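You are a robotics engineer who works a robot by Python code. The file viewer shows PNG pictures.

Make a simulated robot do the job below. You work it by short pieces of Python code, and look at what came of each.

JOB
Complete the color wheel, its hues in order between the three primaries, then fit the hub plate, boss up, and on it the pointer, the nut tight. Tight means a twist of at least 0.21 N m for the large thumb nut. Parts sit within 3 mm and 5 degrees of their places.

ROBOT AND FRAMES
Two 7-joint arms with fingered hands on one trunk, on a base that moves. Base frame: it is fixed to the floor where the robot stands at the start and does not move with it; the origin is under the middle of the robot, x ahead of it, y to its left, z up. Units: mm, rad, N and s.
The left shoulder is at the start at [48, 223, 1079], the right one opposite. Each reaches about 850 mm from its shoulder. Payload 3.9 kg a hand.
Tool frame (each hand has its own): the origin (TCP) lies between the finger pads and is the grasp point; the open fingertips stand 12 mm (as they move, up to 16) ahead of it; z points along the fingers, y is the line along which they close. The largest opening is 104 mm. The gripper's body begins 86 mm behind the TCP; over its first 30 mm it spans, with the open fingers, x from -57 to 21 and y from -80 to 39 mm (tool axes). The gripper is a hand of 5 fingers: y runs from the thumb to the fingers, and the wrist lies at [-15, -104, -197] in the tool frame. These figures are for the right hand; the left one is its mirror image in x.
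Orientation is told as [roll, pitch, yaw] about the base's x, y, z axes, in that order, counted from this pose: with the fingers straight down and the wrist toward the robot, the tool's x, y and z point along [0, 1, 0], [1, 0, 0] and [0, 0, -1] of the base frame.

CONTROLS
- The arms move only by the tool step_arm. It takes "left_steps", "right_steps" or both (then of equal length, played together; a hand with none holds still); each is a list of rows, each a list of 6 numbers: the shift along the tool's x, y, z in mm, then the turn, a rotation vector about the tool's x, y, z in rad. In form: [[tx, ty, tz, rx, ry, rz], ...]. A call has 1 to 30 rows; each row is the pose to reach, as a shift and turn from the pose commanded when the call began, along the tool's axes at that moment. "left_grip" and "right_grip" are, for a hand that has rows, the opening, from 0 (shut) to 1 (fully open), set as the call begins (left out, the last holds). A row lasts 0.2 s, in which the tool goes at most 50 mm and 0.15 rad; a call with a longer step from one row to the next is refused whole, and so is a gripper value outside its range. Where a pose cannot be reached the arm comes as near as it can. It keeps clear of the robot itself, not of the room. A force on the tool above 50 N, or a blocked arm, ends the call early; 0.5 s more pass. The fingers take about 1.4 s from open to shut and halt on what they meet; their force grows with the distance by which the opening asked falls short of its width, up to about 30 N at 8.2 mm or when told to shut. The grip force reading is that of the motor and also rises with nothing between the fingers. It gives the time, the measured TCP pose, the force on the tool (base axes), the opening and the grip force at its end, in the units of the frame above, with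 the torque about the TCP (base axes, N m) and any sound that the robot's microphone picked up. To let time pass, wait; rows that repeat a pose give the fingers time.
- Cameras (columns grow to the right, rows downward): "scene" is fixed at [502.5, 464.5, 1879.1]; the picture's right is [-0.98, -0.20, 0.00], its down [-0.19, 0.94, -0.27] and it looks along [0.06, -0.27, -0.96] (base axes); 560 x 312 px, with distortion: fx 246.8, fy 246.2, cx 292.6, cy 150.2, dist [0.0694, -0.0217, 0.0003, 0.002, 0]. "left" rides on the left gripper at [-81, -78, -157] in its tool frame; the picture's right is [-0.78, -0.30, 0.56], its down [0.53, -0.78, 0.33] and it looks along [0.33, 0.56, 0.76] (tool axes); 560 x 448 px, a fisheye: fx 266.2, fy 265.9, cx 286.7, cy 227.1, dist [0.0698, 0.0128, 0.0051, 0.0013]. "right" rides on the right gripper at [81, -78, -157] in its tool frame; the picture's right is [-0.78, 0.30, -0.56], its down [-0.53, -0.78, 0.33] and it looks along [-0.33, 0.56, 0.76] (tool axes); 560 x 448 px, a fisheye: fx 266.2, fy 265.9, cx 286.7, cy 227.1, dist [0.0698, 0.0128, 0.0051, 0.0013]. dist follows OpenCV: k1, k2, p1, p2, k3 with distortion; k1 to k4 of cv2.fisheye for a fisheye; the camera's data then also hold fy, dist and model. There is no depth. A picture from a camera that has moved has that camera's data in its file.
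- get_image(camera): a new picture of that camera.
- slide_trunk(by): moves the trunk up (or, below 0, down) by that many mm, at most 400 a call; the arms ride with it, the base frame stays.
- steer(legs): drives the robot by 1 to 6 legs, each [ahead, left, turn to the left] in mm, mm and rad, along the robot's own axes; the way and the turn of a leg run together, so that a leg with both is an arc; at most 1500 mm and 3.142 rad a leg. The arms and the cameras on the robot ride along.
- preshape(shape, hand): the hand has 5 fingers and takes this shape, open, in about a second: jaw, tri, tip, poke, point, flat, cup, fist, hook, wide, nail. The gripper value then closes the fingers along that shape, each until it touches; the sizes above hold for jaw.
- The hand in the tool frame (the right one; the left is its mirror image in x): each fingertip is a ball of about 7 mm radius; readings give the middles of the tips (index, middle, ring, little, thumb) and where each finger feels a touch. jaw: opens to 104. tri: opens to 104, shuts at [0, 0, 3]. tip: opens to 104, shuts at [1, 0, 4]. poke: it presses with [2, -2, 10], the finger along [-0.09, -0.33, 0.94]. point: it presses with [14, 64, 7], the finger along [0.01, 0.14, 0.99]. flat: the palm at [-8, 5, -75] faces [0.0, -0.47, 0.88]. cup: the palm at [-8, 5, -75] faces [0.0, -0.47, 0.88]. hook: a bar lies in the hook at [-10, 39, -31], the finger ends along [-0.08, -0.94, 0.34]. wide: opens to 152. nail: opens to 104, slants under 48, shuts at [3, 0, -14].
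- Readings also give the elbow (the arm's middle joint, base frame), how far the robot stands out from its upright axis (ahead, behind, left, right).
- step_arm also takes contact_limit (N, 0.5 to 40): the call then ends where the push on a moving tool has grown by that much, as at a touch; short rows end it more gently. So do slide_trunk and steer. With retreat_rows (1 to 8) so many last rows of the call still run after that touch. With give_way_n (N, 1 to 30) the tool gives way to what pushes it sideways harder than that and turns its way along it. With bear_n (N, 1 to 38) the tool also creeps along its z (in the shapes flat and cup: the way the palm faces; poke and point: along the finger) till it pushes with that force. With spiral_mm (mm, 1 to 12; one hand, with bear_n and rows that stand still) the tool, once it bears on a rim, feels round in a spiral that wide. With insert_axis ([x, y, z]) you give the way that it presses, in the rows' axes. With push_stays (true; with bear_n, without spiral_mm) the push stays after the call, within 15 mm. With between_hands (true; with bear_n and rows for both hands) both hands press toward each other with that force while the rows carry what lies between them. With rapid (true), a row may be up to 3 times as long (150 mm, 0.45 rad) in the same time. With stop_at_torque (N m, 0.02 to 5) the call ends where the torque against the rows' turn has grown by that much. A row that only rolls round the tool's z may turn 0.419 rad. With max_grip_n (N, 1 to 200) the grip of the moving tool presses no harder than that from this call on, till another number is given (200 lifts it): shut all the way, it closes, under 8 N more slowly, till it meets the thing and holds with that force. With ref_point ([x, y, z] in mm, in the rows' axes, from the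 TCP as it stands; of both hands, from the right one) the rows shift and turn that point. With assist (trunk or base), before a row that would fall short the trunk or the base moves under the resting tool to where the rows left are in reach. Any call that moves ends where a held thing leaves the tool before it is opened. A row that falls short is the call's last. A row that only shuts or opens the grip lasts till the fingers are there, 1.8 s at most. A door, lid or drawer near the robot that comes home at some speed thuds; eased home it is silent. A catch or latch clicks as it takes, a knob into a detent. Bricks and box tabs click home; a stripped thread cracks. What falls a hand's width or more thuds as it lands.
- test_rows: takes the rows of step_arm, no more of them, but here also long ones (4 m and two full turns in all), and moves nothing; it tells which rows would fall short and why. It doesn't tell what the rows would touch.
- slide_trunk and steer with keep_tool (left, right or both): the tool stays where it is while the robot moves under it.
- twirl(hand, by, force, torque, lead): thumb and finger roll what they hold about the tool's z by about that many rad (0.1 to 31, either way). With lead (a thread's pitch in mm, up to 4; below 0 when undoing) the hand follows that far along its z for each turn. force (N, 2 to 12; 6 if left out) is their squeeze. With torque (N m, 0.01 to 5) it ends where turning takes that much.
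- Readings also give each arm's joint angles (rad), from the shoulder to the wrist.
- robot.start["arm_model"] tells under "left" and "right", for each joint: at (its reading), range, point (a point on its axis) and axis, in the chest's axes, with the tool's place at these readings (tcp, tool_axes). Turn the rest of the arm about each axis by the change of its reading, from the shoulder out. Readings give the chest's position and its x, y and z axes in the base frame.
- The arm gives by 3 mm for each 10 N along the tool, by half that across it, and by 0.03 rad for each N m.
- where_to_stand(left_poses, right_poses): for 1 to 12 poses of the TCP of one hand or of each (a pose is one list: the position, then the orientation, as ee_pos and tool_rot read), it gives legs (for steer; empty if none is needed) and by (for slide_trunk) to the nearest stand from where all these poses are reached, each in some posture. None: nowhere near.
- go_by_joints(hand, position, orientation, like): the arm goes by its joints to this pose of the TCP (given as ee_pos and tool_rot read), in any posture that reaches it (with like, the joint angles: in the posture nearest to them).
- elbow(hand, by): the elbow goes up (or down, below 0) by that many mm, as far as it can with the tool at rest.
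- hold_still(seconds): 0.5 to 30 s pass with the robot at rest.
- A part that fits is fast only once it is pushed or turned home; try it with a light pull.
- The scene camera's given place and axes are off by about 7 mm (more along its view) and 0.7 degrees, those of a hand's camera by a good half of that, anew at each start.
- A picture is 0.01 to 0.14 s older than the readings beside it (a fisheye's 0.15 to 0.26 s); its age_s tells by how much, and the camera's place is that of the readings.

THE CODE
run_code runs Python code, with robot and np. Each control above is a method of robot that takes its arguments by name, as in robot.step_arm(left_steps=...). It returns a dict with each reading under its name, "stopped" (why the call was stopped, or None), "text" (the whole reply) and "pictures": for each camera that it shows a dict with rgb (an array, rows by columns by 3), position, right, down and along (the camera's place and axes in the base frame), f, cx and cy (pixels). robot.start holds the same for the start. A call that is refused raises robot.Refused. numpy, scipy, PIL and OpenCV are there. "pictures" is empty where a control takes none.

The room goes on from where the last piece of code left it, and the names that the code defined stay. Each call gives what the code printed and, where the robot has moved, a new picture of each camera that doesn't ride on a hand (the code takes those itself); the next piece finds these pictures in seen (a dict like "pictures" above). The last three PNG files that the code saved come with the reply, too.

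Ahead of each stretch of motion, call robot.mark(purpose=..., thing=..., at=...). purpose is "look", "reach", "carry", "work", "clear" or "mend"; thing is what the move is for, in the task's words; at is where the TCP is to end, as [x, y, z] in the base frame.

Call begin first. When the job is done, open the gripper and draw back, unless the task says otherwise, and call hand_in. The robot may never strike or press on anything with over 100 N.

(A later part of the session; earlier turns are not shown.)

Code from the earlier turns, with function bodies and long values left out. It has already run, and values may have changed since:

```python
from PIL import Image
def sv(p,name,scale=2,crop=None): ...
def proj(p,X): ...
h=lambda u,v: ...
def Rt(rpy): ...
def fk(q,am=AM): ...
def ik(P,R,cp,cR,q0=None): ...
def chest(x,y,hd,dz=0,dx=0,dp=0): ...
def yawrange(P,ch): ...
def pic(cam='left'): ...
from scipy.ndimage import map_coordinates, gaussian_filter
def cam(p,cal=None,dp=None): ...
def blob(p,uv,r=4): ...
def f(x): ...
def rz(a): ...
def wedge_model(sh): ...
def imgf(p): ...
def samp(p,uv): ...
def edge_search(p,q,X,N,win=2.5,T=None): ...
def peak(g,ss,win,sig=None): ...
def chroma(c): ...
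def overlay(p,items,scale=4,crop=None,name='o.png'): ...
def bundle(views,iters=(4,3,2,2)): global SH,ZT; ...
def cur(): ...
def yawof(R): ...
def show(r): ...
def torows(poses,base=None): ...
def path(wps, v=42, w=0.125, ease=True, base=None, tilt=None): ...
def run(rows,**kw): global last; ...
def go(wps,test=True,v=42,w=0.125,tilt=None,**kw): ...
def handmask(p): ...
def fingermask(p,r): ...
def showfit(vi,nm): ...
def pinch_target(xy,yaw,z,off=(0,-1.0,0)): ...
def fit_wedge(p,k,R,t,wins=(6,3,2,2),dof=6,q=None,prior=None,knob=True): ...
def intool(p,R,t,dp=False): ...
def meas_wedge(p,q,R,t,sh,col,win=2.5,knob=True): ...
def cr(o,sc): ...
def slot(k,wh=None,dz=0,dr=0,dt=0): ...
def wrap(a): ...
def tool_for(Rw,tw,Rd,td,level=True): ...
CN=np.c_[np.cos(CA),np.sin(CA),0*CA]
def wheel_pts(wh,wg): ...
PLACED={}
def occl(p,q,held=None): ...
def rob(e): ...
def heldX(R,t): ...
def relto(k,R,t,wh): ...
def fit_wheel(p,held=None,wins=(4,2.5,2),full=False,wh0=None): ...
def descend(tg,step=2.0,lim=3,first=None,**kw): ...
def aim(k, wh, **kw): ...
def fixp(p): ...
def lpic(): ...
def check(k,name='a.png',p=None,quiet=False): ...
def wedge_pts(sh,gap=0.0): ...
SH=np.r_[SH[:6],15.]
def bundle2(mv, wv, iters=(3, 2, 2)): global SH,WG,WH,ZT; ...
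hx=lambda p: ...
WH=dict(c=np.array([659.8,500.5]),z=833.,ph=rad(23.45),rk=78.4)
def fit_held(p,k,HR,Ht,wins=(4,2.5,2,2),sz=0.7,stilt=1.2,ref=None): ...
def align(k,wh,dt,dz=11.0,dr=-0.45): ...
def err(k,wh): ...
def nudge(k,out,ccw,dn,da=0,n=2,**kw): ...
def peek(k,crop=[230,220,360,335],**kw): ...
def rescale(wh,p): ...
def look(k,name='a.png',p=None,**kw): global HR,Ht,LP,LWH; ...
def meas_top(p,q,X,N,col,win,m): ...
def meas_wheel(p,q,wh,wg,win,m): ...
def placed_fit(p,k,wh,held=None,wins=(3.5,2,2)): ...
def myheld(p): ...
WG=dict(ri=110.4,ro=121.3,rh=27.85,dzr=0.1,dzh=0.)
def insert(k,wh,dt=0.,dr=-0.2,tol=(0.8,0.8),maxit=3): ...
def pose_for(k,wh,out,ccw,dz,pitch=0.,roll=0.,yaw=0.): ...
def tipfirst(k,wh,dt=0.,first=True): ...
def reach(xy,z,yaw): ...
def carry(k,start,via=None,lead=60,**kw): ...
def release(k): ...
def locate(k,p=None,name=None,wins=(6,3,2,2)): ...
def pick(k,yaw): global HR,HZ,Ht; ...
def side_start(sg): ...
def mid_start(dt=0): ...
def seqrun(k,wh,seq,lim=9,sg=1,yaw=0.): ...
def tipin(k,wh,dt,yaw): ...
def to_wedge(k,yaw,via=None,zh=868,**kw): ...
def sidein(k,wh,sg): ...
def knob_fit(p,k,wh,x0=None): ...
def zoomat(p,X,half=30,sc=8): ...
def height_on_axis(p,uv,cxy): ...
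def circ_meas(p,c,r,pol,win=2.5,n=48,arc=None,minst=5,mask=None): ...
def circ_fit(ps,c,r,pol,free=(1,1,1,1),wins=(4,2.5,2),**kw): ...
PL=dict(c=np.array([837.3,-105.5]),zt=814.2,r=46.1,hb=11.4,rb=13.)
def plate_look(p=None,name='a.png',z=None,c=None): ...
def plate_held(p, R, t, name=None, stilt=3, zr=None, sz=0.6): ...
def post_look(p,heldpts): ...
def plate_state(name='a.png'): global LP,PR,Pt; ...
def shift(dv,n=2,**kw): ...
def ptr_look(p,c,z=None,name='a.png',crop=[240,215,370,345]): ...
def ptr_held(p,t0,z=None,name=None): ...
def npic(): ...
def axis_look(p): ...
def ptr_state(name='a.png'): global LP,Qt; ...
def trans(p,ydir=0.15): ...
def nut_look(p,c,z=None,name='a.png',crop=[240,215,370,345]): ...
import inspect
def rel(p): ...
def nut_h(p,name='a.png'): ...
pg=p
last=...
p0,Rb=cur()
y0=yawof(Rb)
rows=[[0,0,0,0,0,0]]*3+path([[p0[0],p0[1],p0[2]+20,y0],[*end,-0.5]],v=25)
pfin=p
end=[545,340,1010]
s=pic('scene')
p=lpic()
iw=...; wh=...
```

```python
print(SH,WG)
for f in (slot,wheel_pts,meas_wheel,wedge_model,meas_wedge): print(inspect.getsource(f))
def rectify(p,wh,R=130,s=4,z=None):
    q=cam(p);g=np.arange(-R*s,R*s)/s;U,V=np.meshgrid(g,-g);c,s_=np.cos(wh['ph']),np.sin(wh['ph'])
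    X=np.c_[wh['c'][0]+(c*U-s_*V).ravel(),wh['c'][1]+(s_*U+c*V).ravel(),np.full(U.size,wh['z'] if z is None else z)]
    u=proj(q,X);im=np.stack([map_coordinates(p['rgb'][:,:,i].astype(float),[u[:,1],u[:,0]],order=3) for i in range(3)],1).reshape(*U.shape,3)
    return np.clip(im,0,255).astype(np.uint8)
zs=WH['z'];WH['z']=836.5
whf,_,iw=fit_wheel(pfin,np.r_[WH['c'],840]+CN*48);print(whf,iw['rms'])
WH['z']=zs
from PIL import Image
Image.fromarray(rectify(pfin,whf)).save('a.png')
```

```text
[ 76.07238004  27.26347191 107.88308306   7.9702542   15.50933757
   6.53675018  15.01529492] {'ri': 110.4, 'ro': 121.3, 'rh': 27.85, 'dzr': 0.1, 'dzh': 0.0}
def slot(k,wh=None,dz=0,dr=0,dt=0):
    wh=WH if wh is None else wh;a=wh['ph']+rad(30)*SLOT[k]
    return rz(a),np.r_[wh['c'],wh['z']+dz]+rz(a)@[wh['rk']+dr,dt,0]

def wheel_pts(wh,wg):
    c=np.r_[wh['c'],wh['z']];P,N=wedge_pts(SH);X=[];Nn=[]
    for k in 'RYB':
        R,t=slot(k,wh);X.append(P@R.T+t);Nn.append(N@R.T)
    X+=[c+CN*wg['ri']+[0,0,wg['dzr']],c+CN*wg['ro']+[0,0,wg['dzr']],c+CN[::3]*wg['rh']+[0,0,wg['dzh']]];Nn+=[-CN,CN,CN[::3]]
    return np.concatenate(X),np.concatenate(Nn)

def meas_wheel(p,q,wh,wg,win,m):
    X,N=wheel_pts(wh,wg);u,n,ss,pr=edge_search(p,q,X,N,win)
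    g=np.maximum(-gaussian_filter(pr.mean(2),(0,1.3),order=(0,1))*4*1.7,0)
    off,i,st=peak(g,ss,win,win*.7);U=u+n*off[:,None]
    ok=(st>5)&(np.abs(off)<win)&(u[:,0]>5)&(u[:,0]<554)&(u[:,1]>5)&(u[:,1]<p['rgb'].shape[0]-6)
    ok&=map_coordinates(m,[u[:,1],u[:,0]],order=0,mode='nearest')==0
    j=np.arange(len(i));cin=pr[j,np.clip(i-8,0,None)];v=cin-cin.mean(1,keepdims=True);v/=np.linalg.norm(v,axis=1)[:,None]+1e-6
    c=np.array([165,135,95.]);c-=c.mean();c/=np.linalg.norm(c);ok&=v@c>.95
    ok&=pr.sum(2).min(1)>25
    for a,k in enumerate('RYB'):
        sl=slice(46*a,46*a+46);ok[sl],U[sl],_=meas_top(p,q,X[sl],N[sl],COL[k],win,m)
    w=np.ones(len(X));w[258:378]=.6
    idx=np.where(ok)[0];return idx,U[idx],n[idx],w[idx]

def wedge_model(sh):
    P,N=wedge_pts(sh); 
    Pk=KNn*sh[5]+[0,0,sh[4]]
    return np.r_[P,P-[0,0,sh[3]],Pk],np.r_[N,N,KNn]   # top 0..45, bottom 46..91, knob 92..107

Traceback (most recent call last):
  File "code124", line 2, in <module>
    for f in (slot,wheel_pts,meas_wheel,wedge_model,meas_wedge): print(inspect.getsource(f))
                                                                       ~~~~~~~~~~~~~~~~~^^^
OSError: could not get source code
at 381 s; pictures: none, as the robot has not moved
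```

```python
def rectify(p,wh,R=130,s=4,z=None):
    q=cam(p);g=np.arange(-R*s,R*s)/s;U,V=np.meshgrid(g,-g);c,s_=np.cos(wh['ph']),np.sin(wh['ph'])
    X=np.c_[wh['c'][0]+(c*U-s_*V).ravel(),wh['c'][1]+(s_*U+c*V).ravel(),np.full(U.size,wh['z'] if z is None else z)]
    u=proj(q,X);im=np.stack([map_coordinates(p['rgb'][:,:,i].astype(float),[u[:,1],u[:,0]],order=3) for i in range(3)],1).reshape(*U.shape,3)
    return np.clip(im,0,255).astype(np.uint8)
zs=WH['z'];WH['z']=836.5
whf,_,iw=fit_wheel(pfin,np.r_[WH['c'],840]+CN*48);print(whf,iw['rms'])
WH['z']=zs
from PIL import Image
import cv2
im=rectify(pfin,whf).copy()
for r_ in (110.4,121.3):
    for a in np.arange(0,360,3): cv2.circle(im,(int(round(520+4*r_*np.cos(np.radians(a)))),int(round(520-4*r_*np.sin(np.radians(a))))),1,(255,255,255),-1)
for a in np.arange(15,375,30):
    for r_ in np.arange(50,110,8): cv2.circle(im,(int(round(520+4*r_*np.cos(np.radians(a)))),int(round(520-4*r_*np.sin(np.radians(a))))),1,(255,255,255),-1)
Image.fromarray(im).save('a.png')
for k in PLACED:
    v=knob_fit(pfin,k,whf)
    if v is not None and v[1]>=10: print('  ',k,np.round(v[0],1),v[1:])
print(wedge_pts(SH)[0].round(1)[::3])
```

```text
{'c': array([661.91950901, 517.06550136]), 'z': np.float64(836.7411608817904), 'ph': np.float64(0.4341524057894479), 'rk': 77.9, 'tl': array([ 1.161665  , -1.60133651])} 0.73
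   RO [-1.6 -1.9] (12,)
   YO [ 0.  -1.5] (16,)
   O [-1.4 -2. ] (16,)
   YG [0.2 0.7] (16,)
   BG [-0.1  0.8] (16,)
   G [-0.8  1.4] (16,)
   BV [-0.6  0.7] (16,)
[[-45.1   8.3   0. ]
 [-31.4  12.    0. ]
 [-17.7  15.7   0. ]
 [ -4.   19.3   0. ]
 [  9.8  23.    0. ]
 [ 23.5  26.7   0. ]
 [-35.9 -10.8   0. ]
 [-22.2 -14.4   0. ]
 [ -8.5 -18.1   0. ]
 [  5.2 -21.8   0. ]
 [ 18.9 -25.5   0. ]
 [ 30.2 -18.5  -0. ]
 [ 31.7  -4.6  -0. ]
 [ 31.4   9.3   0. ]
 [ 29.3  23.    0. ]
 [-48.8   3.3   0. ]]
at 381 s; pictures: a.png
```

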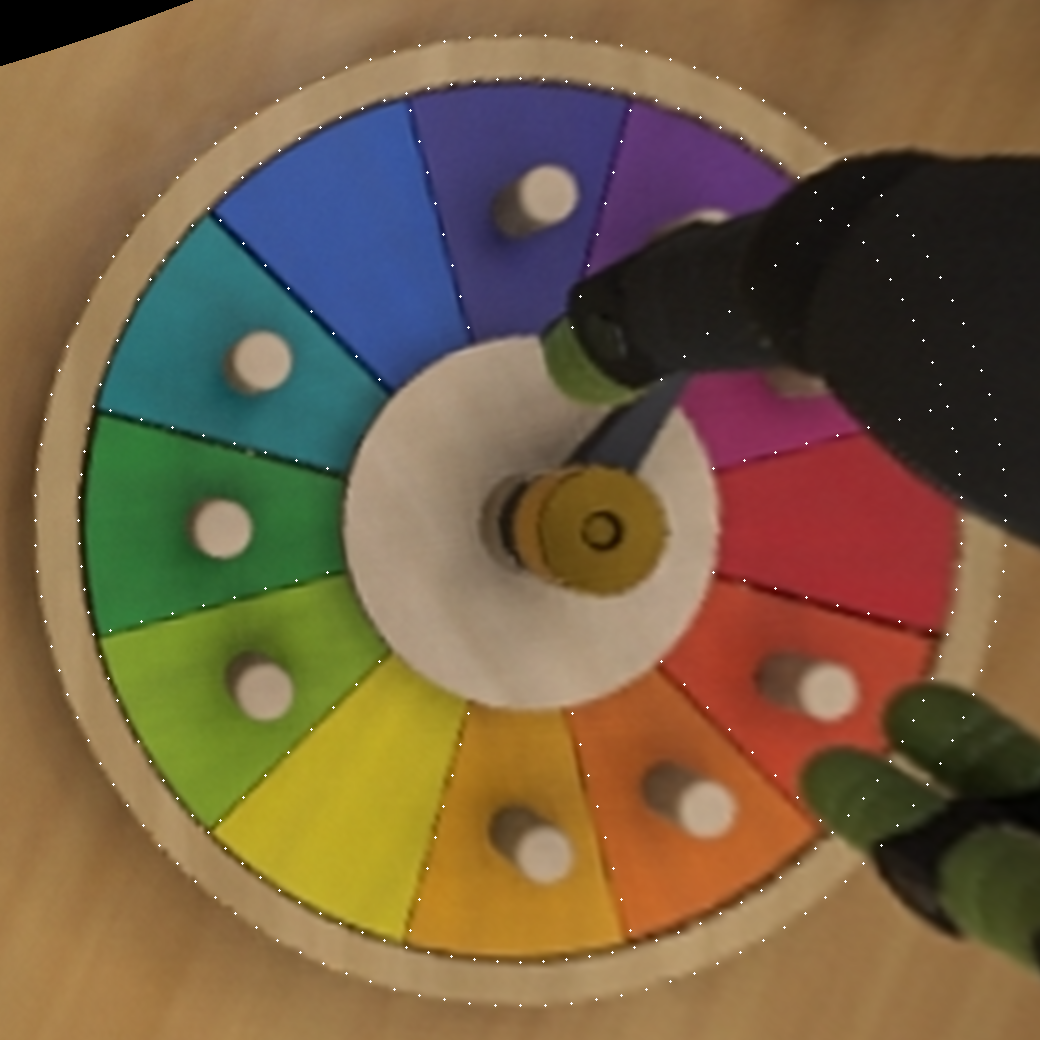

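Request:
hand_in()

```text
Handed in.
```

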